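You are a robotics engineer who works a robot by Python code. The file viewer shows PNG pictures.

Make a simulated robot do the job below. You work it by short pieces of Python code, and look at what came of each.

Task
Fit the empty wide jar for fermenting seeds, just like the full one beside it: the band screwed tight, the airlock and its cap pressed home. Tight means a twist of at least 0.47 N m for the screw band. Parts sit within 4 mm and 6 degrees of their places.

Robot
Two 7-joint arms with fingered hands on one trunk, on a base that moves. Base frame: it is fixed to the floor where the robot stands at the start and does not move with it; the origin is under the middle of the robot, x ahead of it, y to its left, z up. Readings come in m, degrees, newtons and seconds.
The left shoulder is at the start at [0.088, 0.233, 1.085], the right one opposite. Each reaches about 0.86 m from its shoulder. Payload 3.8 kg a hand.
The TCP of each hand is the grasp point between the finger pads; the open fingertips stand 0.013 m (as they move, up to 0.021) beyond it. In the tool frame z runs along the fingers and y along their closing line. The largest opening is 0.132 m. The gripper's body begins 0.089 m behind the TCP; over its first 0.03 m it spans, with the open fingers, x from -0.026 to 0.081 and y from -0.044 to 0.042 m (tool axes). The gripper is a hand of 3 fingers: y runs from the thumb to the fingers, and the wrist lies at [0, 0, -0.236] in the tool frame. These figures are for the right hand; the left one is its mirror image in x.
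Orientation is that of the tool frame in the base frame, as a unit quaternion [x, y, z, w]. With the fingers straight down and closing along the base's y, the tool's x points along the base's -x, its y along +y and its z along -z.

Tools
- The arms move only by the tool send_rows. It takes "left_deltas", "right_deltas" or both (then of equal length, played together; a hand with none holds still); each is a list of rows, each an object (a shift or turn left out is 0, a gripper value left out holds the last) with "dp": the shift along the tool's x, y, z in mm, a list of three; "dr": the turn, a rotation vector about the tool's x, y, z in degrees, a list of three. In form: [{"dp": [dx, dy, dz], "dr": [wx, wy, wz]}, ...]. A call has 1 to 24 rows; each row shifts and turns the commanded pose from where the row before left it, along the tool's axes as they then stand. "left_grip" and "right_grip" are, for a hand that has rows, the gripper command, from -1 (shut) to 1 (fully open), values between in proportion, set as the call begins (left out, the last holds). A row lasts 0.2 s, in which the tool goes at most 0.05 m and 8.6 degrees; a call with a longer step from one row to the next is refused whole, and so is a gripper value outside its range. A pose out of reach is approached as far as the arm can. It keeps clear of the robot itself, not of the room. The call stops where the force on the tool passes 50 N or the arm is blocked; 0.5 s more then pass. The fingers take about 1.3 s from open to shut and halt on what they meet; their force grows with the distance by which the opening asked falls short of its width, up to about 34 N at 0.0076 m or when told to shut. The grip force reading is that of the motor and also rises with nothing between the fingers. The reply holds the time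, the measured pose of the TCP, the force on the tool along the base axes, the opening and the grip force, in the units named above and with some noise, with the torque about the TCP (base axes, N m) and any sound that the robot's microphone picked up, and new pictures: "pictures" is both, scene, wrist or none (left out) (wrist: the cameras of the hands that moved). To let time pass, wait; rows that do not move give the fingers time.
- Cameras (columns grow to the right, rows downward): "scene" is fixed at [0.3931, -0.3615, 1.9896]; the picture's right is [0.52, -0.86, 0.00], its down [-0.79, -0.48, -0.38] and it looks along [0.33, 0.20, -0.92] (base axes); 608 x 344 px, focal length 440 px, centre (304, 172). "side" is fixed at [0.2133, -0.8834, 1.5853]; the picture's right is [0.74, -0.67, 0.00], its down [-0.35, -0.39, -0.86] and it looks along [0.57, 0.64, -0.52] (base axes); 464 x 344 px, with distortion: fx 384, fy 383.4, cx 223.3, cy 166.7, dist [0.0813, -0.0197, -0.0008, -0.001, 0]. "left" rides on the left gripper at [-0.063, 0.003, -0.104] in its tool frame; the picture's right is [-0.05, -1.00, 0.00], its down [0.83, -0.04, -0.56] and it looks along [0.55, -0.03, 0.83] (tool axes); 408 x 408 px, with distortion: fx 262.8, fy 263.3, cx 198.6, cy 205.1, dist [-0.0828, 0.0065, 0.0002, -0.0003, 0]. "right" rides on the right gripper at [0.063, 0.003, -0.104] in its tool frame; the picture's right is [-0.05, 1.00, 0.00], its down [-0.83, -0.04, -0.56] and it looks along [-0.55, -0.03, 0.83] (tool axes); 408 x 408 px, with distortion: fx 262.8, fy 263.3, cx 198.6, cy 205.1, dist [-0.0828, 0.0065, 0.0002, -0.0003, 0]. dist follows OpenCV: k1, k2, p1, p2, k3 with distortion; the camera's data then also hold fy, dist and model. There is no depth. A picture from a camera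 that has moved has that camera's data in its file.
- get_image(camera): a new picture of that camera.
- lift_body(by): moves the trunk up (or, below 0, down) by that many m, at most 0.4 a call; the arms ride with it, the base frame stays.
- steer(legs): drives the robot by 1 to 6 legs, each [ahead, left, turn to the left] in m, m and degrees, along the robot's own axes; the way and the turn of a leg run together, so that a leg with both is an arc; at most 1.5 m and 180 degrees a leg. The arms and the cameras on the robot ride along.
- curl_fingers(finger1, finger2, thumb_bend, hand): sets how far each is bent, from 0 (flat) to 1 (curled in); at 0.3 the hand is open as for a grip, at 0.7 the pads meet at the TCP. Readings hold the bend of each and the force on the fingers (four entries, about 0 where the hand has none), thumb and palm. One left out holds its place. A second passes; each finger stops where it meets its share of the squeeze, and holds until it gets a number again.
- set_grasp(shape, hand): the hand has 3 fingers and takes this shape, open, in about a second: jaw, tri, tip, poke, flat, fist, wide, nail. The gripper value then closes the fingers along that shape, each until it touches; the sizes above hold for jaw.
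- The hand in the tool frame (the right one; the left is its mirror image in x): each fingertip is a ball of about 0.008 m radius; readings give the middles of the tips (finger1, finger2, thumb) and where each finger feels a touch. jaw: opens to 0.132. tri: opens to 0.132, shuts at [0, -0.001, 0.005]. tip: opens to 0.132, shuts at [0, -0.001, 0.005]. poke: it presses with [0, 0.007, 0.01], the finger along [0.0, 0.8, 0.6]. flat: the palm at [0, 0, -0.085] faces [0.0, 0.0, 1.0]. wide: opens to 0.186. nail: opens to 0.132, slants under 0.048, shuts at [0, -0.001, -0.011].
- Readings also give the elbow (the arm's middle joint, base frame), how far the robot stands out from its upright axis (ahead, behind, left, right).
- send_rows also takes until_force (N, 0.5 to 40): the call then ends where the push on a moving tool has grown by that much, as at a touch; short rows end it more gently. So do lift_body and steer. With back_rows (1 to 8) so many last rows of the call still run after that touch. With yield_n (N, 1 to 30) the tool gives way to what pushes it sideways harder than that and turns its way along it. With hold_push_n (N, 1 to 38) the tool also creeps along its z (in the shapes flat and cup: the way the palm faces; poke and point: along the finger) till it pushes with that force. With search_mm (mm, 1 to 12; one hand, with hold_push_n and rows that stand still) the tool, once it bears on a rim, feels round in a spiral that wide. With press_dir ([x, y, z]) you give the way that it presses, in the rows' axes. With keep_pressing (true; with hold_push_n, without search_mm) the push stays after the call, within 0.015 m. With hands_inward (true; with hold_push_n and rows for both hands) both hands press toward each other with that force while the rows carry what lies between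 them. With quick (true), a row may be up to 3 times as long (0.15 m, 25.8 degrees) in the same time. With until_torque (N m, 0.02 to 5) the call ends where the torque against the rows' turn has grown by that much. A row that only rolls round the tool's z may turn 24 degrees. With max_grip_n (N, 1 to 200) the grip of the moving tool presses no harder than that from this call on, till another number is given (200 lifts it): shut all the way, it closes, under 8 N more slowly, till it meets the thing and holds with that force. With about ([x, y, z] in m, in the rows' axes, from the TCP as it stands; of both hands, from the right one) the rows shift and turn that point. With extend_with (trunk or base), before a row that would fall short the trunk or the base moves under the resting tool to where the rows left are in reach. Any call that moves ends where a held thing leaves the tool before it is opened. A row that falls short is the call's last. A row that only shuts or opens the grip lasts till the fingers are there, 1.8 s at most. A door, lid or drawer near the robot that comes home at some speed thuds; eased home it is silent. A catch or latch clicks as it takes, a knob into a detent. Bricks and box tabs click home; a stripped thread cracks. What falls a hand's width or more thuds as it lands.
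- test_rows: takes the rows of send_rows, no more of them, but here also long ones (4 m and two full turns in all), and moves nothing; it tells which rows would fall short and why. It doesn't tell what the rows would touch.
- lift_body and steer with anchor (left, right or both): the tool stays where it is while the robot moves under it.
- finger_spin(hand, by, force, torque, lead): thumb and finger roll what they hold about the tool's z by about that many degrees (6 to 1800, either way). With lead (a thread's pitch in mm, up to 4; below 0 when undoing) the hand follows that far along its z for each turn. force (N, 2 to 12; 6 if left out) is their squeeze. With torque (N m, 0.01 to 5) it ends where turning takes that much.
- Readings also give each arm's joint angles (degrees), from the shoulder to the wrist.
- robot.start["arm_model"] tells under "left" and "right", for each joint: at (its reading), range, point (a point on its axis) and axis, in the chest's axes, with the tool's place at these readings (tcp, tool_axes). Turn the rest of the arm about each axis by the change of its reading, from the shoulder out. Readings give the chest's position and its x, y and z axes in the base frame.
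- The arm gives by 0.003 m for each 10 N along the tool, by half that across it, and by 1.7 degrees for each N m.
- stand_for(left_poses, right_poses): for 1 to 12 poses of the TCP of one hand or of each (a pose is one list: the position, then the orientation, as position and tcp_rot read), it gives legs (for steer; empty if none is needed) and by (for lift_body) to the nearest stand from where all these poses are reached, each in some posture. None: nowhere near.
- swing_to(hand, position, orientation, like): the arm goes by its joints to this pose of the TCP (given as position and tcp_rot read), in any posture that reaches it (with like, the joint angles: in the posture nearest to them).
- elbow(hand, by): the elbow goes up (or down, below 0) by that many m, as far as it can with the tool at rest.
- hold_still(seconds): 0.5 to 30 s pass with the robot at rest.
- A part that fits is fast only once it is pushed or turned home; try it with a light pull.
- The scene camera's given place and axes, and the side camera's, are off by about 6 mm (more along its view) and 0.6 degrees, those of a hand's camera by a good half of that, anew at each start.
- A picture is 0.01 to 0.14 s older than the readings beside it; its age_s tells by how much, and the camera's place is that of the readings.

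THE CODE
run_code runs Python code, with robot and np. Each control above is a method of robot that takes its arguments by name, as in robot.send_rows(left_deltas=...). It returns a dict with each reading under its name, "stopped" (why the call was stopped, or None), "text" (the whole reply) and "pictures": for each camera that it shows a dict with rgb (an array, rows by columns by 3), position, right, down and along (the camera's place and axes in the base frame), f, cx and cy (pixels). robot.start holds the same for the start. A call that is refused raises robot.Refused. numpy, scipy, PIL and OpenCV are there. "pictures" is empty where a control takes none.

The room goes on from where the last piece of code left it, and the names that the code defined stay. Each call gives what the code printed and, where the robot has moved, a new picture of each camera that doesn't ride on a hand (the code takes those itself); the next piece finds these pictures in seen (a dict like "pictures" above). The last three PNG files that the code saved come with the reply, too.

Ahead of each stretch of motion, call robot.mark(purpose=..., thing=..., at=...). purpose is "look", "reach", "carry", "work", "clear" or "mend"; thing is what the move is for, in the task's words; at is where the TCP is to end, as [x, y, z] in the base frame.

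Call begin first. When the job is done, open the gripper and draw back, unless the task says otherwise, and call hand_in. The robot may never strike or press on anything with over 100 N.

Request:
begin()

```text
The code runs in /workdir/runs/start0.
time_s: 0.0
left_position: [0.3391, 0.1529, 1.0986]
left_tcp_rot: [0.0, 1.0, -0.001, 0.0]
left_force: [0.4, 0.4, 0.6]
left_torque: [0.01, 0.03, 0.01]
left_grip_width: 0.1317
left_grip_force: 0.0
left_shape: jaw
left_bend: [0.3, 0.3, 0.3]
left_finger forces: [0.0, 0.1, 0.0, 0.0, 0.0, 0.0]
left_fingertips: [[-0.012, 0.0738, 0.0058], [0.0114, 0.0737, 0.0056], [-0.0002, -0.0751, 0.0046]]
left_joint angles: [124.3, 67.4, -42.8, 119.7, -52.1, 115.2, 3.8]
left_elbow: [0.3311, 0.4169, 1.1905]
right_position: [0.3531, -0.1184, 1.1991]
right_tcp_rot: [0.001, 1.0, 0.001, 0.0]
right_force: [-0.3, -0.5, -0.2]
right_torque: [0.04, -0.05, -0.02]
right_grip_width: 0.1321
right_grip_force: 0.0
right_shape: jaw
right_bend: [0.3, 0.3, 0.3]
right_finger forces: [0.0, 0.0, 0.1, 0.0, 0.0, 0.0]
right_fingertips: [[0.0125, 0.0741, 0.005], [-0.0117, 0.0736, 0.0054], [-0.0003, -0.0754, 0.0041]]
right_joint angles: [151.3, 64.1, -65.7, 99.1, 134.3, -115.2, -7.0]
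right_elbow: [0.2985, -0.3735, 1.2877]
trunk travel left (down, up): [-0.375, 0.107]
robot x, y, heading: [-0.0004, -0.0004, 0.2]
stands out: [0.426, 0.28, 0.49, 0.445]
chest position: [0.0413, -0.0001, 1.0742]
chest axes: [[0.8929, 0.0, -0.4503], [0.0, 1.0, 0.0], [0.4503, 0.0, 0.8929]]
at 0 s; pictures: scene, side
```

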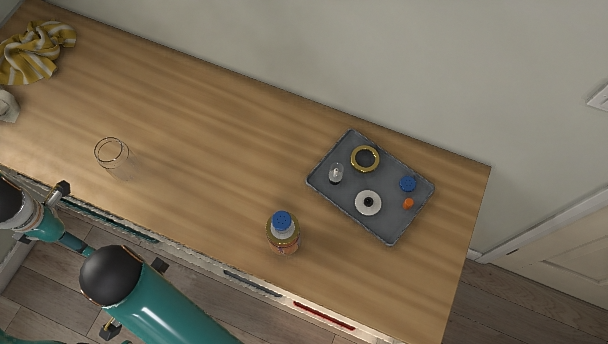

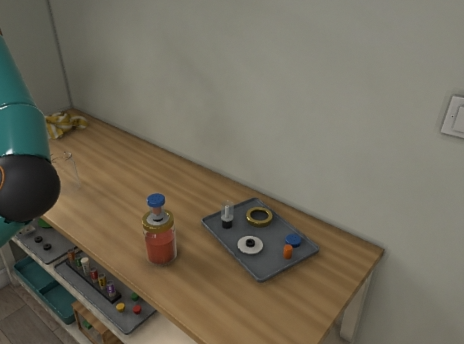

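```python
from PIL import Image
import cv2
print(robot.start.keys())
for k,v in robot.start['pictures'].items():
    print(k,{a:b for a,b in v.items() if a!='rgb'})
print(robot.start['arm_model'])
def up(img,box,s,name):
    x0,y0,x1,y1=box
    c=cv2.resize(np.ascontiguousarray(img[y0:y1,x0:x1]),None,fx=s,fy=s,interpolation=cv2.INTER_CUBIC)
    Image.fromarray(c).save(name)
P=robot.start['pictures']
up(P['scene']['rgb'],(250,110,450,270),6,'a.png')
up(P['side']['rgb'],(130,180,330,290),6,'b.png')
up(P['scene']['rgb'],(0,0,608,344),2,'c.png')
```

```text
dict_keys(['stopped', 'text', 'time_s', 'left_position', 'left_tcp_rot', 'left_force', 'left_torque', 'left_grip_width', 'left_grip_force', 'left_shape', 'left_bend', 'left_finger forces', 'left_fingertips', 'left_joint angles', 'left_elbow', 'right_position', 'right_tcp_rot', 'right_force', 'right_torque', 'right_grip_width', 'right_grip_force', 'right_shape', 'right_bend', 'right_finger forces', 'right_fingertips', 'right_joint angles', 'right_elbow', 'trunk travel left (down, up)', 'robot x, y, heading', 'stands out', 'chest position', 'chest axes', 'pictures', 'arm_model'])
scene {'position': array([ 0.3931, -0.3615,  1.9896]), 'right': array([ 0.5172, -0.8559,  0.    ]), 'down': array([-0.7908, -0.4779, -0.3824]), 'along': array([ 0.3273,  0.1978, -0.924 ]), 'f': 440.3, 'cx': 304.0, 'cy': 172.0, 'age_s': 0.057}
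right {'position': array([ 0.2886, -0.114 ,  1.3008]), 'right': array([5.170e-02, 9.987e-01, 4.000e-04]), 'down': array([ 0.8305, -0.0431,  0.5554]), 'along': array([ 0.5546, -0.0283, -0.8316]), 'f': 262.8, 'cx': 198.6, 'cy': 205.1, 'fy': 263.3, 'dist': array([-0.0828,  0.0065,  0.0002, -0.0003,  0.    ]), 'model': 'radial', 'age_s': 0.031}
left {'position': array([0.4037, 0.1567, 1.2019]), 'right': array([ 0.0512, -0.9986, -0.    ]), 'down': array([-0.8304, -0.0426,  0.5555]), 'along': array([-0.5548, -0.0285, -0.8315]), 'f': 262.8, 'cx': 198.6, 'cy': 205.1, 'fy': 263.3, 'dist': array([-0.0828,  0.0065,  0.0002, -0.0003,  0.    ]), 'model': 'radial', 'age_s': 0.027}
side {'position': array([ 0.2133, -0.8834,  1.5853]), 'right': array([ 0.7448, -0.6673,  0.    ]), 'down': array([-0.3456, -0.3857, -0.8555]), 'along': array([ 0.5709,  0.6371, -0.5179]), 'f': 384.0, 'cx': 223.3, 'cy': 166.7, 'fy': 383.4, 'dist': array([ 0.0813, -0.0197, -0.0008, -0.001 ,  0.    ]), 'model': 'radial', 'age_s': 0.082}
{'left': {'at': [124.29, 67.42, -42.84, 119.69, -52.11, 115.16, 3.84], 'range': [[-66.0, 170.0], [-23.0, 147.0], [-147.0, 147.0], [2.0, 144.0], [-164.0, 164.0], [-115.0, 115.0], [-172.0, 172.0]], 'point': [[0.02, 0.1739, 0.0], [0.0369, 0.2335, 0.0305], [0.088, 0.2942, 0.0857], [0.2078, 0.4157, 0.2363], [0.1982, 0.3359, 0.2953], [0.1486, 0.1531, 0.3666], [0.1733, 0.1531, 0.3175]], 'axis': [[0.0, -0.9553, -0.2955], [-0.5634, -0.2441, 0.7893], [-0.5285, -0.6278, -0.5715], [0.8488, -0.3759, -0.3719], [0.2455, 0.903, -0.3525], [0.8909, -0.0668, 0.4493], [-0.4503, 0.0001, 0.8929]], 'slides': [False, False, False, False, False, False, False], 'tcp': [0.255, 0.1531, 0.1556], 'tool_axes': [[-0.8929, -0.0001, -0.4503], [0.0, 1.0, -0.0001], [0.4503, -0.0001, -0.8929]]}, 'right': {'at': [151.34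, 64.1, -65.74, 99.06, 134.28, -115.17, -7.01], 'range': [[-66.0, 170.0], [-23.0, 147.0], [-147.0, 147.0], [2.0, 144.0], [-164.0, 164.0], [-115.0, 115.0], [-172.0, 172.0]], 'point': [[0.02, -0.1739, 0.0], [0.0298, -0.2316, 0.0366], [0.0615, -0.2819, 0.1128], [0.1342, -0.375, 0.3074], [0.1348, -0.3009, 0.3741], [0.1161, -0.1192, 0.4614], [0.1409, -0.1191, 0.4123]], 'axis': [[0.0, -0.9553, 0.2955], [0.8775, -0.1417, -0.4582], [0.3277, -0.5205, 0.7885], [-0.9439, -0.2167, 0.2492], [-0.0922, 0.8976, 0.4312], [0.886, -0.1236, 0.4469], [0.4505, 0.0014, -0.8928]], 'slides': [False, False, False, False, False, False, False], 'tcp': [0.2226, -0.1189, 0.2504], 'tool_axes': [[-0.8928, 0.0015, -0.4505], [0.0007, 1.0, 0.0019], [0.4505, 0.0014, -0.8928]]}}
at 0 s; pictures: a.png, b.png, c.png
```

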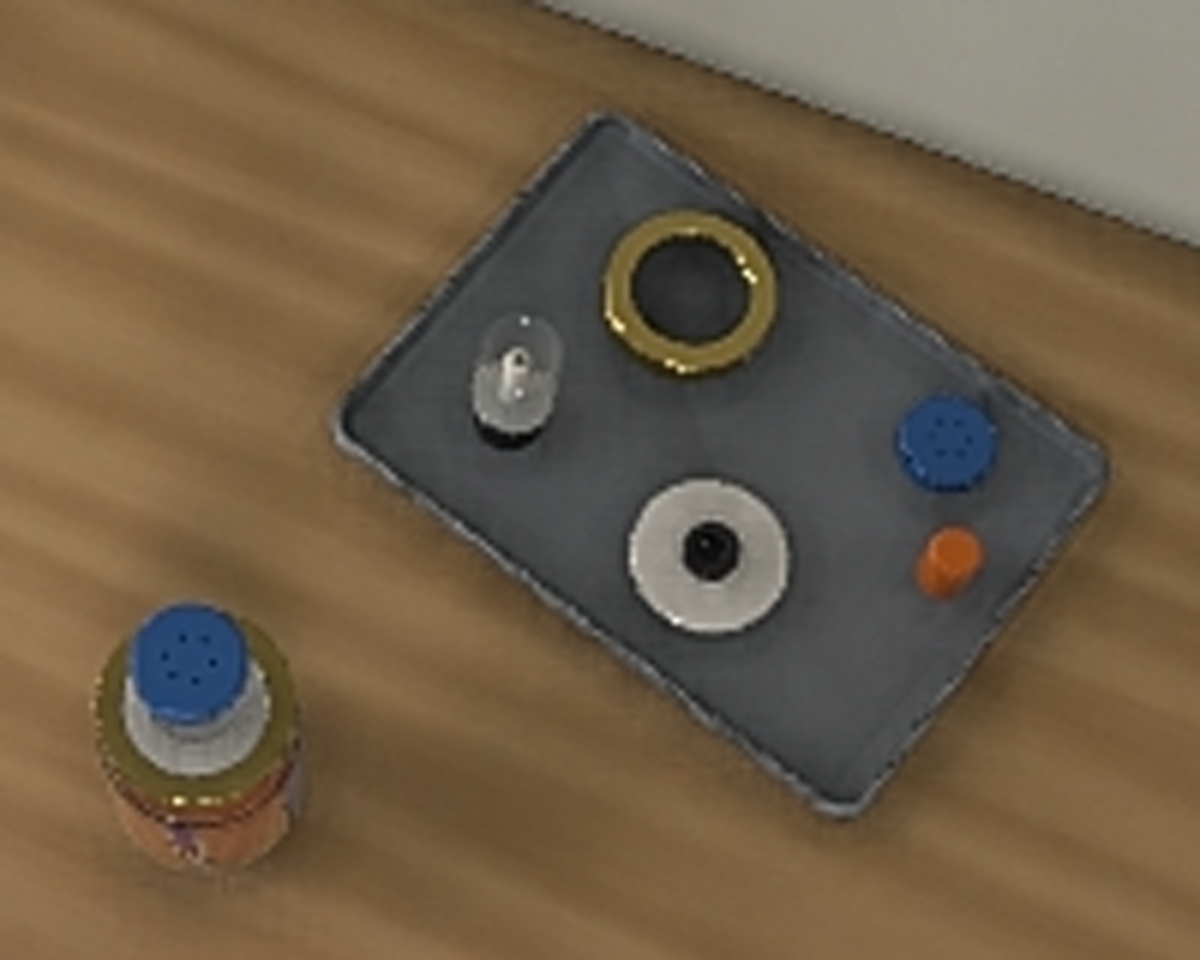

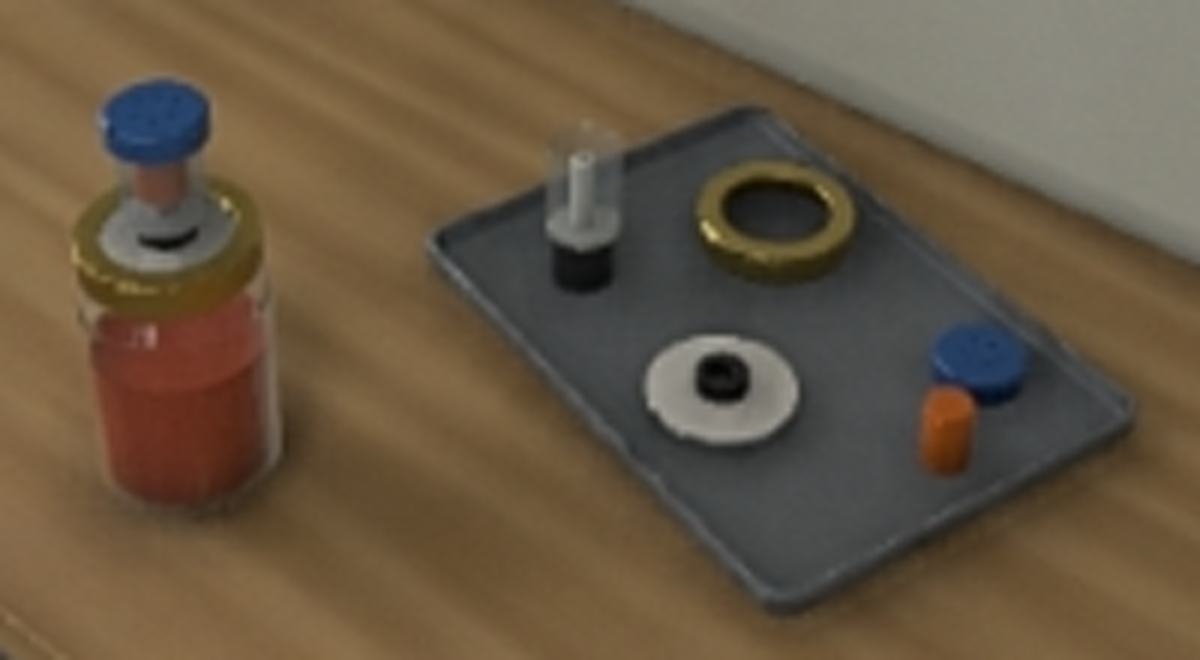

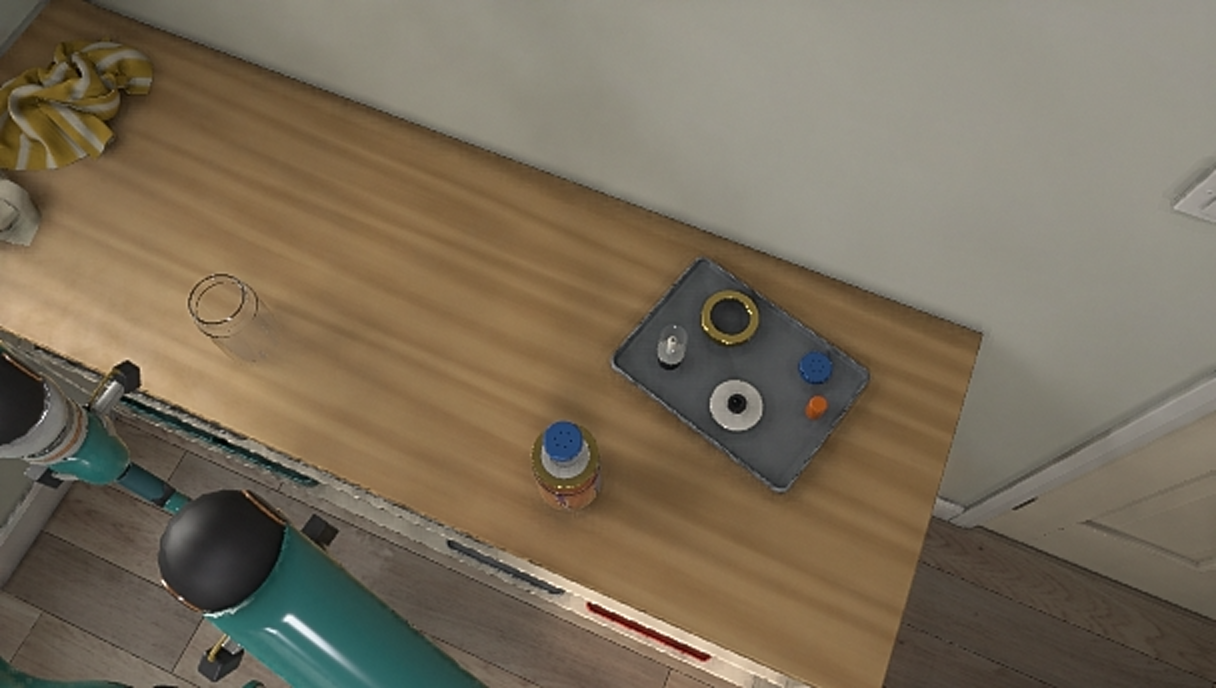

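```python
up(P['left']['rgb'],(0,0,408,408),2,'a.png')
up(P['right']['rgb'],(0,0,408,408),2,'b.png')
up(P['side']['rgb'],(0,0,464,344),3,'c.png')
```

```text
at 0 s; pictures: a.png, b.png, c.png
```

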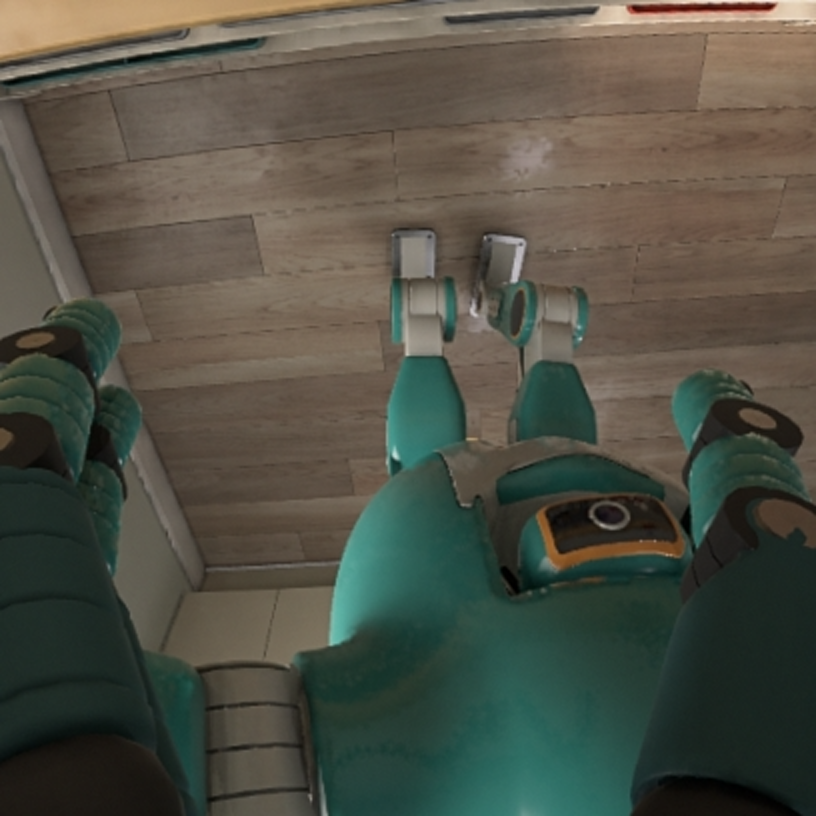

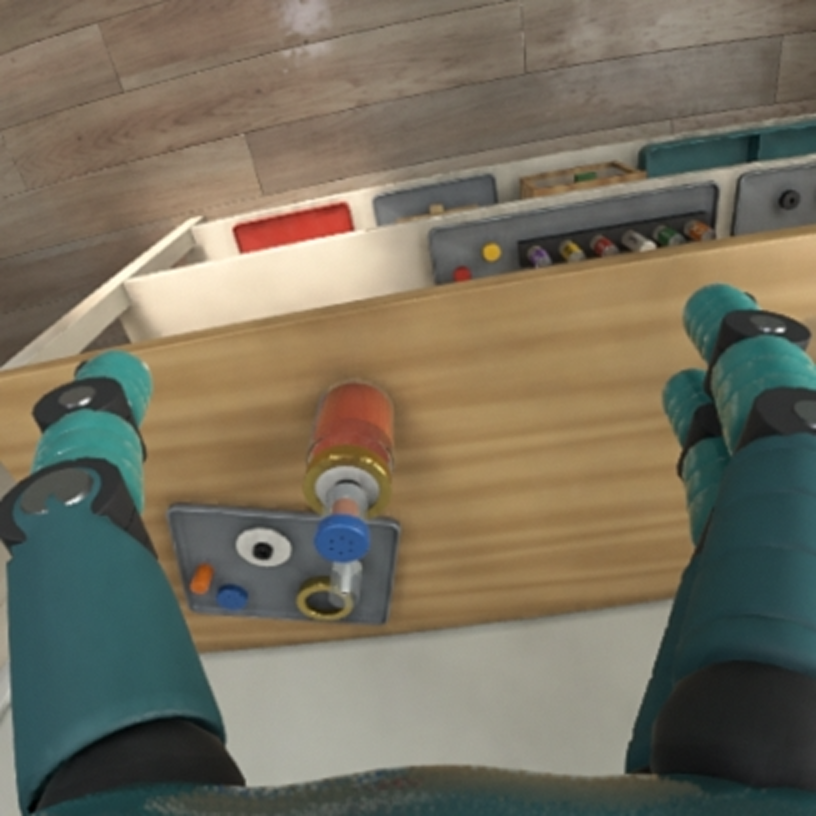

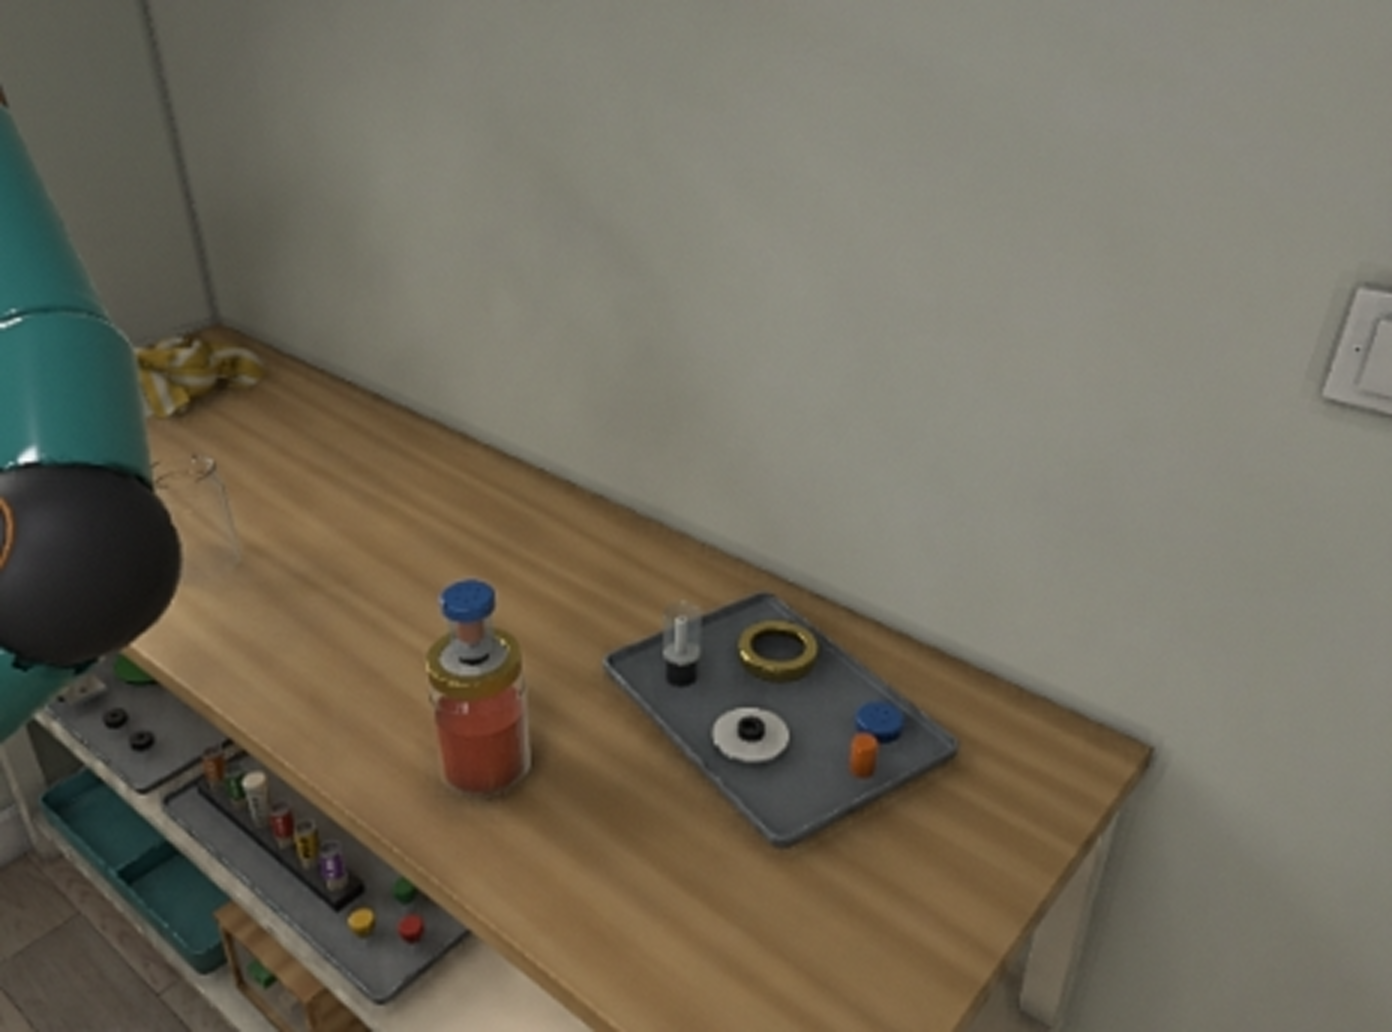

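```python
from scipy.spatial.transform import Rotation as Rot
from scipy.optimize import least_squares
def camR(c): return np.array([c['right'],c['down'],c['along']],float)
def proj(c,p):
    p=np.atleast_2d(np.array(p,float))
    q=(p-np.array(c['position']))@camR(c).T
    x=q[:,0]/q[:,2]; y=q[:,1]/q[:,2]
    if 'dist' in c:
        k1,k2,p1,p2,k3=c['dist']; r2=x*x+y*y
        f=1+k1*r2+k2*r2*r2+k3*r2**3
        x,y=x*f+2*p1*x*y+p2*(r2+2*x*x), y*f+p1*(r2+2*y*y)+2*p2*x*y
    return np.stack([c['cx']+c['f']*x,c['cy']+c.get('fy',c['f'])*y],1)
def ray(c,u,v):
    K=np.array([[c['f'],0,c['cx']],[0,c.get('fy',c['f']),c['cy']],[0,0,1.]])
    d=np.array(c.get('dist',np.zeros(5)),float)
    xy=cv2.undistortPointsIter(np.array([[[u,v]]],float),K,d,None,None,(3,50,1e-9))[0,0]
    r=np.array([xy[0],xy[1],1])@camR(c)
    return np.array(c['position'],float),r/np.linalg.norm(r)
def onz(c,u,v,z):
    o,r=ray(c,u,v); return o+r*(z-o[2])/r[2]
def tri(obs):
    A=np.zeros((3,3));b=np.zeros(3)
    rs=[ray(*o) for o in obs]
    for o,r in rs:
        M=np.eye(3)-np.outer(r,r);A+=M;b+=M@o
    p=np.linalg.solve(A,b)
    return p,[round(float(np.linalg.norm(np.cross(p-o,r)))*1000,1) for o,r in rs]
np.set_printoptions(precision=4,suppress=True,linewidth=160)
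sc,sd,rc=P['scene'],P['side'],P['right']
def A(x,y): return (sc,250+x/6,110+y/6)
def B(x,y): return (sd,130+x/6,180+y/6)
def C(x,y): return (rc,x/2,y/2)
pts={'fullcap':[A(189,657),B(157,108),C(342,541)],
'grommet':[A(712,547),B(722,370),C(263,551)],
'disc':[A(709,555),B(722,389),C(264,547)],
'band':[A(691,288),B(777,205),C(325,600)],
'cap':[A(948,438),B(980,351),C(232,598)],
'float':[A(955,552),B(949,404),C(200,586)],
'tube':[A(518,358),B(583,158)],
'tray1':[A(338,428),B(430,243),C(400,522)],
'tray2':[A(845,815),B(778,608),C(170,507)],
'tray3':[A(1105,465),B(1135,408)],
'tray4':[A(605,115),B(752,108),C(386,623)],
'tablecorner':[(sc,982/2,333/2),(sd,1152/3,748/3)],
}
for k,o in pts.items(): print(k,*tri(o),'|',*tri(o[:2]))
up(P['scene']['rgb'],(80,120,160,200),10,'a.png')
up(P['side']['rgb'],(30,135,110,215),10,'b.png')
up(P['right']['rgb'],(80,180,220,320),7,'c.png')
```

```text
fullcap [ 0.6147 -0.1726  1.0064] [5.0, 4.9, 4.5] | [ 0.6169 -0.1694  1.0052] [4.3, 4.3]
grommet [ 0.8211 -0.3165  0.8313] [4.4, 3.5, 4.8] | [ 0.8247 -0.3134  0.8286] [2.7, 2.7]
disc [ 0.8209 -0.3173  0.8221] [4.9, 2.8, 3.6] | [ 0.8251 -0.3136  0.8164] [2.8, 2.8]
band [ 0.9323 -0.2472  0.8301] [5.3, 4.0, 6.4] | [ 0.9365 -0.2431  0.828 ] [3.1, 3.1]
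cap [ 0.9282 -0.3861  0.8257] [4.3, 3.5, 5.3] | [ 0.9322 -0.3833  0.8235] [2.5, 2.5]
float [ 0.8704 -0.4126  0.847 ] [4.0, 3.0, 4.0] | [ 0.8741 -0.4102  0.844 ] [2.5, 2.5]
tube [ 0.8397 -0.1977  0.882 ] [2.9, 2.9] | [ 0.8397 -0.1977  0.882 ] [2.9, 2.9]
tray1 [ 0.7897 -0.1339  0.815 ] [3.7, 3.6, 2.7] | [ 0.7913 -0.1319  0.8139] [3.3, 3.3]
tray2 [ 0.7446 -0.4262  0.82  ] [4.1, 2.7, 3.0] | [ 0.7482 -0.4236  0.8147] [2.5, 2.5]
tray3 [ 0.961  -0.4532  0.8179] [2.7, 2.7] | [ 0.961  -0.4532  0.8179] [2.7, 2.7]
tray4 [ 1.0002 -0.1645  0.8197] [5.3, 2.5, 3.2] | [ 1.0055 -0.1594  0.8124] [2.9, 2.9]
tablecorner [ 1.1144 -0.5689  0.8006] [1.1, 1.1] | [ 1.1144 -0.5689  0.8006] [1.1, 1.1]
at 0 s; pictures: a.png, b.png, c.png
```

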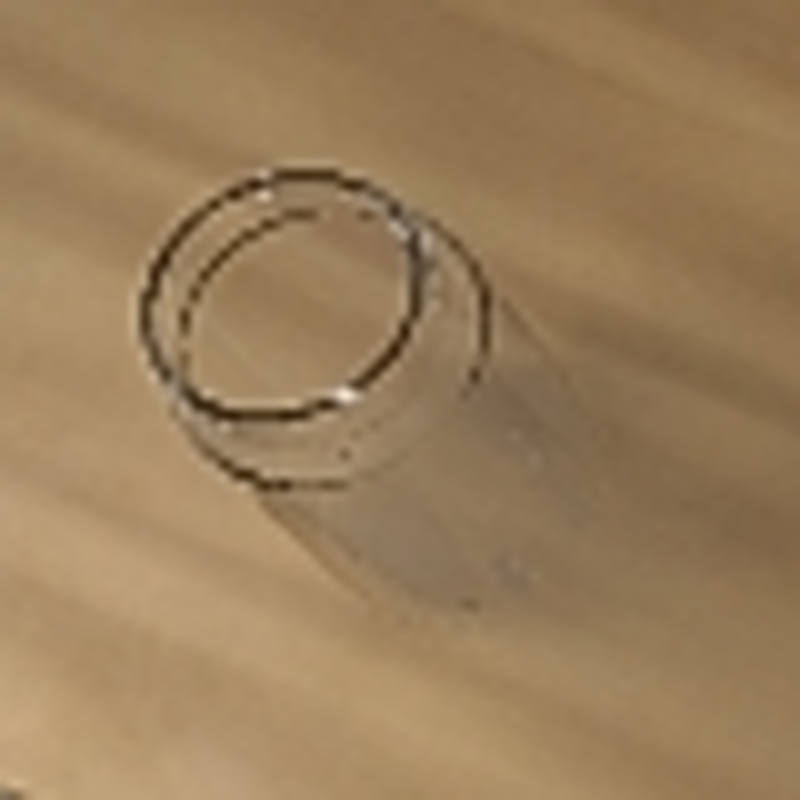

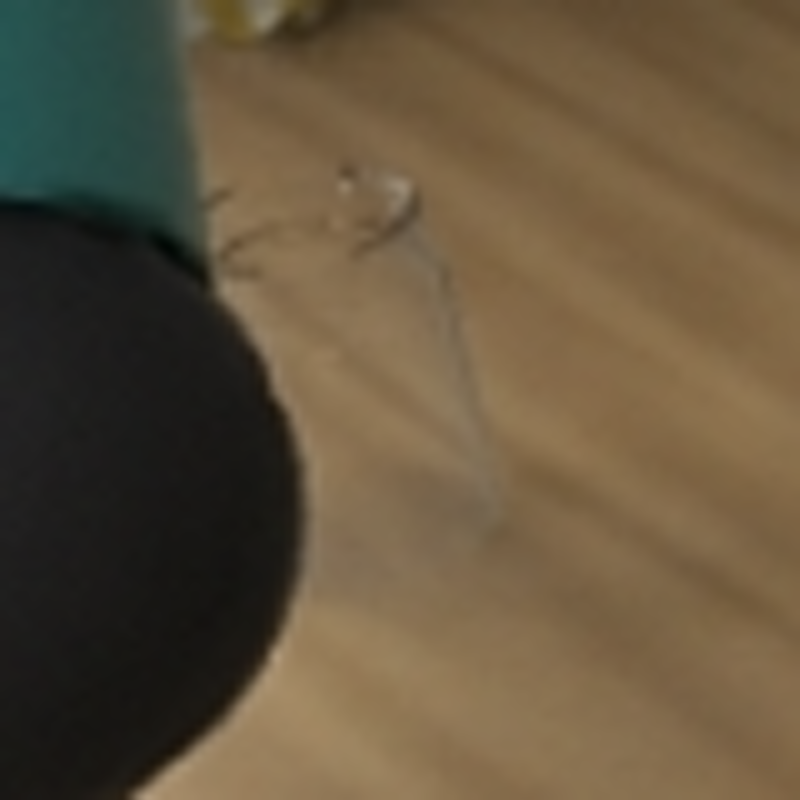

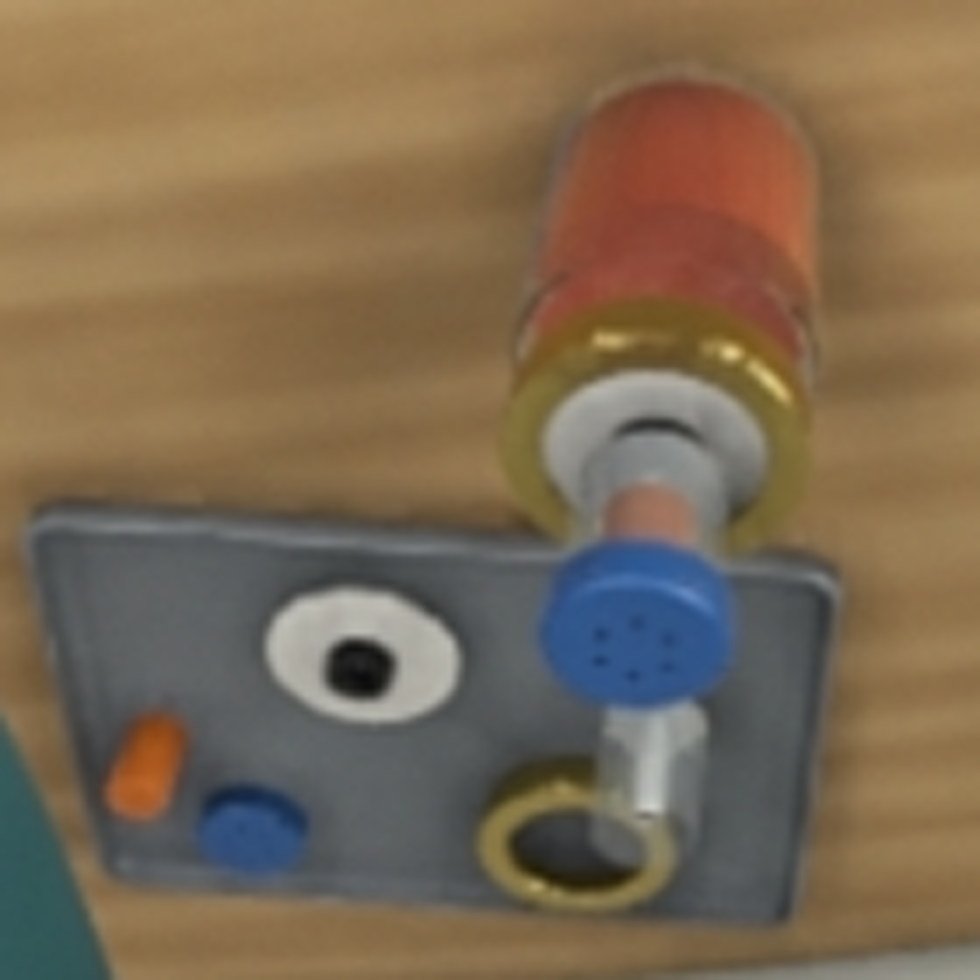

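```python
print('rim',tri([(sc,108.2,149.5),(sd,30+30.5,135+22)]))
for z in (0.92,0.93,0.94,0.95):
    print(z,onz(sc,108.2,149.5,z),np.linalg.norm(onz(sc,80+14.3,120+31,z)-onz(sc,80+42,120+27,z)))
print('fullband',tri([A(197,712),B(167,232),(rc,80+657/7,180+440/7)]))
print('full bottom',tri([B(193,462),(rc,80+690/7,180+165/7)]))
for u,v in [(0,325),(440,520),(780,672),(885,685),(982,333),(75,0),(500,152)]:
    print('edge',onz(sc,u/2,v/2,0.805))
def w(c,a,b,z): return np.linalg.norm(onz(*a,z)-onz(*b,z))
print('band',w(sc,A(602,292),A(779,292),.828),'inner',w(sc,A(631,288),A(750,288),.83))
print('disc',w(sc,A(627,555),A(791,555),.817),'grom',w(sc,A(683,549),A(740,549),.829))
print('cap',w(sc,A(895,441),A(998,441),.824),w(sc,A(131,657),A(247,657),1.005))
print('float',w(sc,A(925,552),A(983,552),.844))
print('airlock',w(sc,A(472,397),A(559,397),.85),'stand',w(sd,B(552,265),B(614,265),.82))
print('fullband',w(sc,A(95,715),A(299,715),.94))
print('jar body',w(sd,B(95,455),B(283,440),.82))
print('cloth',onz(sc,40,50,.82),onz(sc,8,105,.83))
```

```text
rim (array([0.5614, 0.3431, 0.9286]), [7.2, 7.2])
0.92 [0.556  0.3514 0.92  ] 0.07338340947156335
0.93 [0.5544 0.3447 0.93  ] 0.07269732673529214
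0.94 [0.5529 0.3381 0.94  ] 0.07201124399902108
0.95 [0.5514 0.3314 0.95  ] 0.07132516126274988
fullband (array([ 0.6119, -0.1738,  0.9414]), [4.3, 5.2, 3.3])
full bottom (array([ 0.6154, -0.1758,  0.8049]), [2.1, 2.1])
edge [0.3766 0.6721 0.805 ]
edge [ 0.4767 -0.047   0.805 ]
edge [ 0.5417 -0.5252  0.805 ]
edge [ 0.5962 -0.6449  0.805 ]
edge [ 1.1107 -0.5674  0.805 ]
edge [0.8873 1.0187 0.805 ]
edge [1.0079 0.212  0.805 ]
band 0.08529985623423149 inner 0.057286102743292835
disc 0.07658783265327024 grom 0.026370628265903476
cap 0.048658511985229136 0.04479087881591312
float 0.02647436191060346
airlock 0.04045902482829569 stand 0.031832999473437144
fullband 0.08324625814133478
jar body 0.08586790806120555
cloth [0.731  0.8444 0.82  ] [0.5269 0.7715 0.83  ]
at 0 s; pictures: none, as the robot has not moved
```

```python
def Rdown(yaw=0,lean=0,leandir=None):
    # yaw about base z of the standard down pose; lean: fingers tip outward toward azimuth leandir
    R=Rot.from_euler('z',yaw,degrees=True)*Rot.from_quat([0,1,0,0])
    if lean:
        a=np.radians(yaw if leandir is None else leandir)
        R=Rot.from_rotvec(np.radians(lean)*np.array([np.sin(a),-np.cos(a),0]))*R
    return R
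print(Rdown(0,20).as_matrix())
def pose(p,R): return list(map(float,p))+list(map(float,R.as_quat()))
J=np.array([0.553,0.338])
parts={'disc':[0.822,-0.316,0.83],'band':[0.933,-0.246,0.825],'air':[0.838,-0.2,0.875],'float':[0.871,-0.412,0.845],'cap':[0.929,-0.385,0.825]}
for lean in (0,15,30):
    ps=[pose(p,Rdown(0,lean)) for p in parts.values()]
    r=robot.stand_for(right_poses=ps); print(lean,'tray',r['text'])
    ps2=ps+[pose([*J,z],Rdown(45,lean)) for z in (0.94,1.06)]
    r=robot.stand_for(right_poses=ps2); print(lean,'all',r['text'])
r=robot.stand_for(right_poses=[pose([*J,z],Rdown(45,0)) for z in (0.94,1.06)]); print(r['text'])
```

```text
[[-0.9397  0.      0.342 ]
 [ 0.      1.      0.    ]
 [-0.342   0.     -0.9397]]
0 tray legs: [[0.225, -0.3, 0.0], [0.0, 0.0, 60.0]]
by: 0.0
0 all legs: [[0.15, -0.15, 0.0], [0.0, 0.0, 60.0]]
by: 0.0
15 tray legs: [[0.225, -0.3, 0.0], [0.0, 0.0, 30.0]]
by: 0.0
15 all legs: [[0.15, -0.075, 0.0], [0.0, 0.0, 60.0]]
by: 0.0
30 tray legs: [[0.15, -0.075, 0.0], [0.0, 0.0, 30.0]]
by: 0.0
30 all legs: [[0.15, 0.0, 0.0], [0.0, 0.0, 30.0]]
by: 0.0
legs: [[0.15, 0.225, 0.0], [0.0, 0.0, 15.0]]
by: 0.0
at 0 s; pictures: scene, side
```

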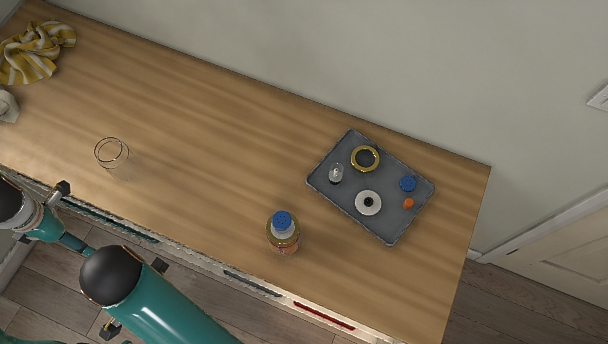

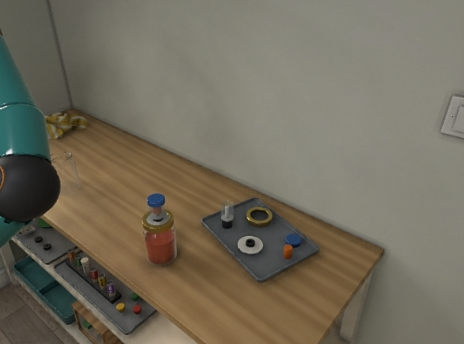

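```python
AM=robot.start['arm_model']
def fk(hand,q,full=False):
    m=AM[hand]; R=np.eye(3); t=np.zeros(3); pts=[];axs=[]
    for i in range(7):
        a=np.array(m['axis'][i]); a=a/np.linalg.norm(a); p=np.array(m['point'][i])
        pts.append(R@p+t); axs.append(R@a)
        Ri=Rot.from_rotvec(a*np.radians(q[i]-m['at'][i])).as_matrix()
        t=t+R@(p-Ri@p); R=R@Ri
    P_=R@np.array(m['tcp'])+t; RR=R@np.array(m['tool_axes']).T
    return (P_,RR,np.array(pts),np.array(axs)) if full else (P_,RR)
S=robot.start
cp0=np.array(S['chest position']); cR0=np.array(S['chest axes']).T
for h in ('left','right'):
    p,R,pts_,ax=fk(h,S[h+'_joint angles'],True)
    print(cp0+cR0@p,(cR0@R).round(3),cp0+pts_@cR0.T)
def ik(hand,p,R,cp,cR,q0=None,n=6,seed=0,margin=3):
    pc=cR.T@(np.array(p)-cp); Rc=cR.T@R.as_matrix()
    rg=np.array(AM[hand]['range']); lo=rg[:,0]+margin; hi=rg[:,1]-margin
    rng=np.random.default_rng(seed); out=[]
    for k in range(n):
        q=np.clip(np.array(q0 if q0 is not None else AM[hand]['at'],float),lo,hi) if k==0 else rng.uniform(lo,hi)
        for it in range(60):
            P_,RR,pts_,ax=fk(hand,q,True)
            e=np.r_[pc-P_,0.3*Rot.from_matrix(Rc@RR.T).as_rotvec()]
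            if np.linalg.norm(e)<3e-4: break
            Jm=np.vstack([np.cross(ax,P_-pts_).T,0.3*ax.T])
            for _ in range(2):
                dq=Jm.T@np.linalg.solve(Jm@Jm.T+1e-4*np.eye(6),e)
                blk=((q<=lo)&(dq<0))|((q>=hi)&(dq>0))
                if not blk.any(): break
                Jm=Jm.copy();Jm[:,blk]=0
            dq=np.degrees(dq); dq*=min(1,20/max(1e-9,np.abs(dq).max()))
            q=np.clip(q+dq,lo,hi)
        out.append((np.linalg.norm(e),q))
        if out[-1][0]<5e-4: break
    return min(out,key=lambda x:x[0])
lc=P['left']
for nm,(u,v,z) in {'toeL':(413,230,.02),'toeR':(505,236,.02),'kneeL':(422,278,.35),'kneeL2':(422,278,.45),'tabedge':(200,25,.805)}.items(): print(nm,onz(lc,u/2,v/2,z))
for nm,(u,v) in {'shelf1':(130,283),'shelf1b':(700,175),'shelf2':(200,222),'shelf2b':(700,135)}.items(): print(nm,[onz(rc,u/2,v/2,z) for z in (.3,.45,.6)])
```

```text
[0.3389 0.153  1.0985] [[-1.     0.001  0.   ]
 [ 0.001  1.     0.   ]
 [-0.     0.    -1.   ]] [[0.0592 0.1738 1.0652]
 [0.088  0.2334 1.0848]
 [0.1585 0.2941 1.1111]
 [0.3333 0.4155 1.1917]
 [0.3512 0.3357 1.2487]
 [0.3388 0.153  1.3348]
 [0.3388 0.153  1.2798]]
[ 0.3526 -0.1191  1.1974] [[-1.     0.001 -0.   ]
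 [ 0.001  1.     0.001]
 [ 0.     0.001 -1.   ]] [[ 0.0592 -0.174   1.0652]
 [ 0.0844 -0.2317  1.0934]
 [ 0.147  -0.282   1.1472]
 [ 0.2996 -0.3751  1.2881]
 [ 0.3302 -0.301   1.3474]
 [ 0.3527 -0.1193  1.4337]
 [ 0.3527 -0.1192  1.3787]]
toeL [0.0963 0.1057 0.02  ]
toeR [ 0.095  -0.1009  0.02  ]
kneeL [0.1032 0.0996 0.35  ]
kneeL2 [0.1385 0.1063 0.45  ]
tabedge [0.4259 0.2832 0.805 ]
shelf1 [array([ 0.6203, -0.6705,  0.3   ]), array([ 0.5706, -0.5871,  0.45  ]), array([ 0.5209, -0.5037,  0.6   ])]
shelf1b [array([0.4689, 0.4321, 0.3   ]), array([0.4418, 0.3502, 0.45  ]), array([0.4148, 0.2684, 0.6   ])]
shelf2 [array([ 0.512 , -0.4968,  0.3   ]), array([ 0.4785, -0.4394,  0.45  ]), array([ 0.445 , -0.3821,  0.6   ])]
shelf2b [array([0.4006, 0.4168, 0.3   ]), array([0.3838, 0.3373, 0.45  ]), array([0.367 , 0.2577, 0.6   ])]
at 0 s; pictures: none, as the robot has not moved
```

```python
def cur(hand,S_=None):
    s=S_ or S
    return np.array(s[hand+'_position'],float),Rot.from_quat(s[hand+'_tcp_rot'])
def delta(p0,R0,p1,R1):
    return {'dp':[float(x) for x in R0.inv().apply(np.array(p1)-p0)*1000],'dr':[float(x) for x in np.degrees((R0.inv()*R1).as_rotvec())]}
p0,R0=cur('right')
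sh=np.array([0.088,-0.233,1.085])
for el,d in [(45,0.85),(45,0.88),(45,0.9),(80,0.9),(80,0.95)]:
    p=sh+d*np.array([np.cos(np.radians(el)),0,np.sin(np.radians(el))])
    r=robot.test_rows(right_deltas=[delta(p0,R0,p,Rdown(0,90+el))])
    print(el,d,r['text'])
print(r.keys())
```

```text
45 0.85 every row is in reach
right fingertips at the last pose, as now bent (base frame): [[0.7, -0.159, 1.68], [0.684, -0.159, 1.697], [0.691, -0.308, 1.688]]
45 0.88 right hand would fall short: row 1 (row 1: the arm is stretched; short by 0.018 m and 4.0 degrees; the last pose is in reach with the trunk moved by 0.05 m; with extend_with the robot looks for a place from which the rows are in reach)
right fingertips at the last pose, as now bent (base frame): [[0.722, -0.159, 1.701], [0.705, -0.159, 1.718], [0.713, -0.308, 1.709]]
45 0.9 right hand would fall short: row 1 (row 1: the arm is stretched; short by 0.041 m and 8.0 degrees; no clear posture reaches the last pose from here; it does with the base 0.2 m ahead and 0.0 to the left; with extend_with the robot looks for a place from which the rows are in reach)
right fingertips at the last pose, as now bent (base frame): [[0.736, -0.159, 1.715], [0.719, -0.159, 1.732], [0.727, -0.308, 1.723]]
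80 0.9 right hand would fall short: row 1 (row 1: joint 1, 6 at its end (1 is at the shoulder); short by 0.71 m and 153.0 degrees; the last pose is in reach with the trunk moved by 0.1 m; with extend_with the robot looks for a place from which the rows are in reach)
right fingertips at the last pose, as now bent (base frame): [[0.256, -0.159, 1.973], [0.233, -0.159, 1.977], [0.244, -0.308, 1.974]]
80 0.95 right hand would fall short: row 1 (row 1: joint 1, 6 at its end (1 is at the shoulder); short by 0.76 m and 154.0 degrees; the last pose is in reach with the trunk moved by 0.1 m; with extend_with the robot looks for a place from which the rows are in reach)
right fingertips at the last pose, as now bent (base frame): [[0.265, -0.159, 2.022], [0.241, -0.159, 2.026], [0.253, -0.308, 2.023]]
dict_keys(['stopped', 'text', 'right hand would fall short', 'right fingertips at the last pose, as now bent (base frame)', 'pictures'])
at 0 s; pictures: scene, side
```

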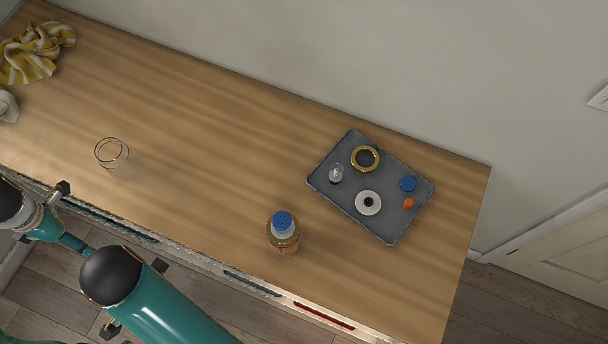

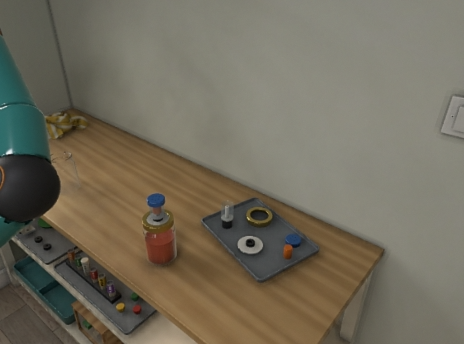

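```python
def chest(bx,by,hd,cx=0.041,cz=1.074,pitch=26.8):
    Rz=Rot.from_euler('z',hd,degrees=True)
    return np.array([bx,by,0])+Rz.apply([cx,0,cz]),(Rz*Rot.from_euler('y',pitch,degrees=True)).as_matrix()
import time
t=time.time()
tg=dict(parts); tg['jarlo']=[*J,0.935]; tg['jarhi']=[*J,1.07]
for st in [(0.22,-0.02,45),(0.25,0.0,40),(0.25,-0.03,35),(0.24,-0.05,45),(0.27,0.0,30)]:
    cp,cR=chest(*st,0.02,1.134,18)
    s=''
    shd=fk('right',AM['right']['at'],True)[2][1]; shd=cp+cR@shd
    for k,p in tg.items():
        e,q=ik('right',p,Rdown(0),cp,cR,n=4)
        s+=f' {k}:{e*1000:.0f}/el{q[3]:.0f}/j6 {q[5]:.0f}/d{np.linalg.norm(np.array(p)+[0,0,.236]-shd):.2f}'
    print(st,shd,s)
print(time.time()-t)
```

```text
(0.22, -0.02, 45) [ 0.4259 -0.1416  1.1596]  disc:0/el102/j6 -60/d0.44 band:0/el78/j6 -56/d0.53 air:0/el108/j6 -66/d0.42 float:0/el78/j6 -58/d0.53 cap:0/el63/j6 -55/d0.57 jarlo:0/el86/j6 -76/d0.50 jarhi:0/el79/j6 -89/d0.52
(0.25, 0.0, 40) [ 0.4446 -0.1391  1.1596]  disc:0/el107/j6 -54/d0.43 band:0/el84/j6 -56/d0.51 air:0/el113/j6 -66/d0.40 float:0/el82/j6 -65/d0.51 cap:0/el69/j6 -55/d0.55 jarlo:0/el88/j6 -74/d0.49 jarhi:0/el81/j6 -87/d0.51
(0.25, -0.03, 35) [ 0.4317 -0.1855  1.1596]  disc:0/el108/j6 -56/d0.42 band:0/el83/j6 -60/d0.51 air:0/el111/j6 -67/d0.41 float:0/el86/j6 -61/d0.50 cap:0/el72/j6 -56/d0.54 jarlo:0/el72/j6 -77/d0.54 jarhi:0/el64/j6 -89/d0.56
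(0.24, -0.05, 45) [ 0.4459 -0.1716  1.1596]  disc:0/el110/j6 -52/d0.41 band:0/el86/j6 -56/d0.50 air:0/el114/j6 -66/d0.40 float:0/el88/j6 -56/d0.49 cap:0/el74/j6 -57/d0.54 jarlo:0/el78/j6 -77/d0.52 jarhi:0/el71/j6 -90/d0.54
(0.27, 0.0, 30) [ 0.4375 -0.1707  1.1596]  disc:0/el108/j6 -57/d0.42 band:0/el84/j6 -62/d0.51 air:0/el112/j6 -67/d0.40 float:0/el86/j6 -60/d0.50 cap:0/el72/j6 -58/d0.55 jarlo:0/el78/j6 -75/d0.52 jarhi:0/el70/j6 -87/d0.54
0.36907434463500977
at 0 s; pictures: none, as the robot has not moved
```

```python
def show(r,keys=('position','tcp_rot','force','torque','grip_width','grip_force','joint angles','elbow'),hands=('left','right')):
    print('t',r.get('time_s'),'stopped:',r.get('stopped'))
    for h in hands:
        print(' ',h,'; '.join(f"{k} {r.get(h+'_'+k)}" for k in keys))
    extra=[k for k in r if k not in robot.start and k not in('text',)]
    for k in extra: print('  ',k,':',r[k])
robot.mark(purpose='reach',thing='lid disc on the tray',at=[0.56,0.14,1.25])
S=robot.lift_body(by=0.05); print(S['text'])
S=robot.steer(legs=[[0.197,-0.086,42]]); print(S['text'])
ir=robot.get_image(camera='right'); print(ir.keys())
R1=ir['pictures']['right']
up(R1['rgb'],(0,0,408,408),2.5,'a.png')
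```

```text
time_s: 1.2
left_position: [0.3402, 0.1518, 1.1468]
left_tcp_rot: [0.0, 1.0, 0.0, -0.001]
left_force: [0.8, 0.1, 0.4]
left_torque: [-0.03, -0.01, -0.02]
left_grip_width: 0.1317
left_grip_force: 0.0
left_shape: jaw
left_bend: [0.3, 0.3, 0.3]
left_finger forces: [0.1, 0.1, 0.1, 0.1, 0.1, 0.0]
left_fingertips: [[-0.012, 0.0738, 0.0058], [0.0114, 0.0737, 0.0056], [-0.0002, -0.0751, 0.0046]]
left_joint angles: [115.3, 65.2, -43.0, 117.6, -55.6, 115.1, 0.6]
left_elbow: [0.3176, 0.417, 1.239]
right_position: [0.3529, -0.1181, 1.2461]
right_tcp_rot: [0.001, 1.0, 0.002, 0.0]
right_force: [0.1, -0.9, 1.9]
right_torque: [0.02, -0.02, 0.0]
right_grip_width: 0.1321
right_grip_force: 0.1
right_shape: jaw
right_bend: [0.3, 0.3, 0.3]
right_finger forces: [0.1, 0.0, 0.0, 0.1, 0.0, 0.0]
right_fingertips: [[0.0125, 0.0741, 0.005], [-0.0117, 0.0736, 0.0054], [-0.0003, -0.0754, 0.0041]]
right_joint angles: [141.2, 62.3, -63.9, 97.4, 131.5, -114.8, -9.6]
right_elbow: [0.288, -0.3714, 1.3384]
trunk travel left (down, up): [-0.425, 0.057]
robot x, y, heading: [-0.0004, -0.0004, 0.2]
stands out: [0.427, 0.28, 0.489, 0.443]
chest position: [0.0237, 0.0005, 1.1293]
chest axes: [[0.9401, 0.0, -0.3409], [0.0, 1.0, -0.0001], [0.3409, 0.0001, 0.9401]]
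time_s: 3.7
left_position: [0.3606, 0.329, 1.1483]
left_tcp_rot: [-0.355, 0.935, 0.002, 0.0]
left_force: [-0.6, 0.1, 0.7]
left_torque: [-0.01, -0.02, 0.04]
left_grip_width: 0.1317
left_grip_force: 0.0
left_shape: jaw
left_bend: [0.3, 0.3, 0.3]
left_finger forces: [0.0, 0.1, 0.0, 0.1, 0.1, 0.0]
left_fingertips: [[-0.012, 0.0738, 0.0058], [0.0114, 0.0737, 0.0056], [-0.0002, -0.0751, 0.0046]]
left_joint angles: [115.3, 65.3, -43.0, 117.7, -55.6, 115.1, 0.5]
left_elbow: [0.1715, 0.5101, 1.247]
right_position: [0.5501, 0.1345, 1.2475]
right_tcp_rot: [-0.355, 0.935, 0.002, 0.001]
right_force: [-0.1, 0.1, 1.1]
right_torque: [0.02, -0.01, 0.02]
right_grip_width: 0.1321
right_grip_force: 0.0
right_shape: jaw
right_bend: [0.3, 0.3, 0.3]
right_finger forces: [0.1, 0.0, 0.1, 0.1, 0.0, 0.1]
right_fingertips: [[0.0125, 0.0741, 0.005], [-0.0117, 0.0736, 0.0054], [-0.0003, -0.0754, 0.0041]]
right_joint angles: [141.3, 62.3, -63.9, 97.4, 131.5, -114.9, -9.5]
right_elbow: [0.6711, -0.0976, 1.3406]
trunk travel left (down, up): [-0.426, 0.056]
robot x, y, heading: [0.2092, -0.0098, 41.4]
stands out: [0.425, 0.28, 0.49, 0.443]
chest position: [0.2268, 0.0039, 1.1295]
chest axes: [[0.7035, 0.6245, -0.3394], [-0.664, 0.7478, -0.0003], [0.2536, 0.2256, 0.9407]]
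dict_keys(['stopped', 'text', 'taken', 'pictures'])
at 4 s; pictures: scene, side, a.png
```

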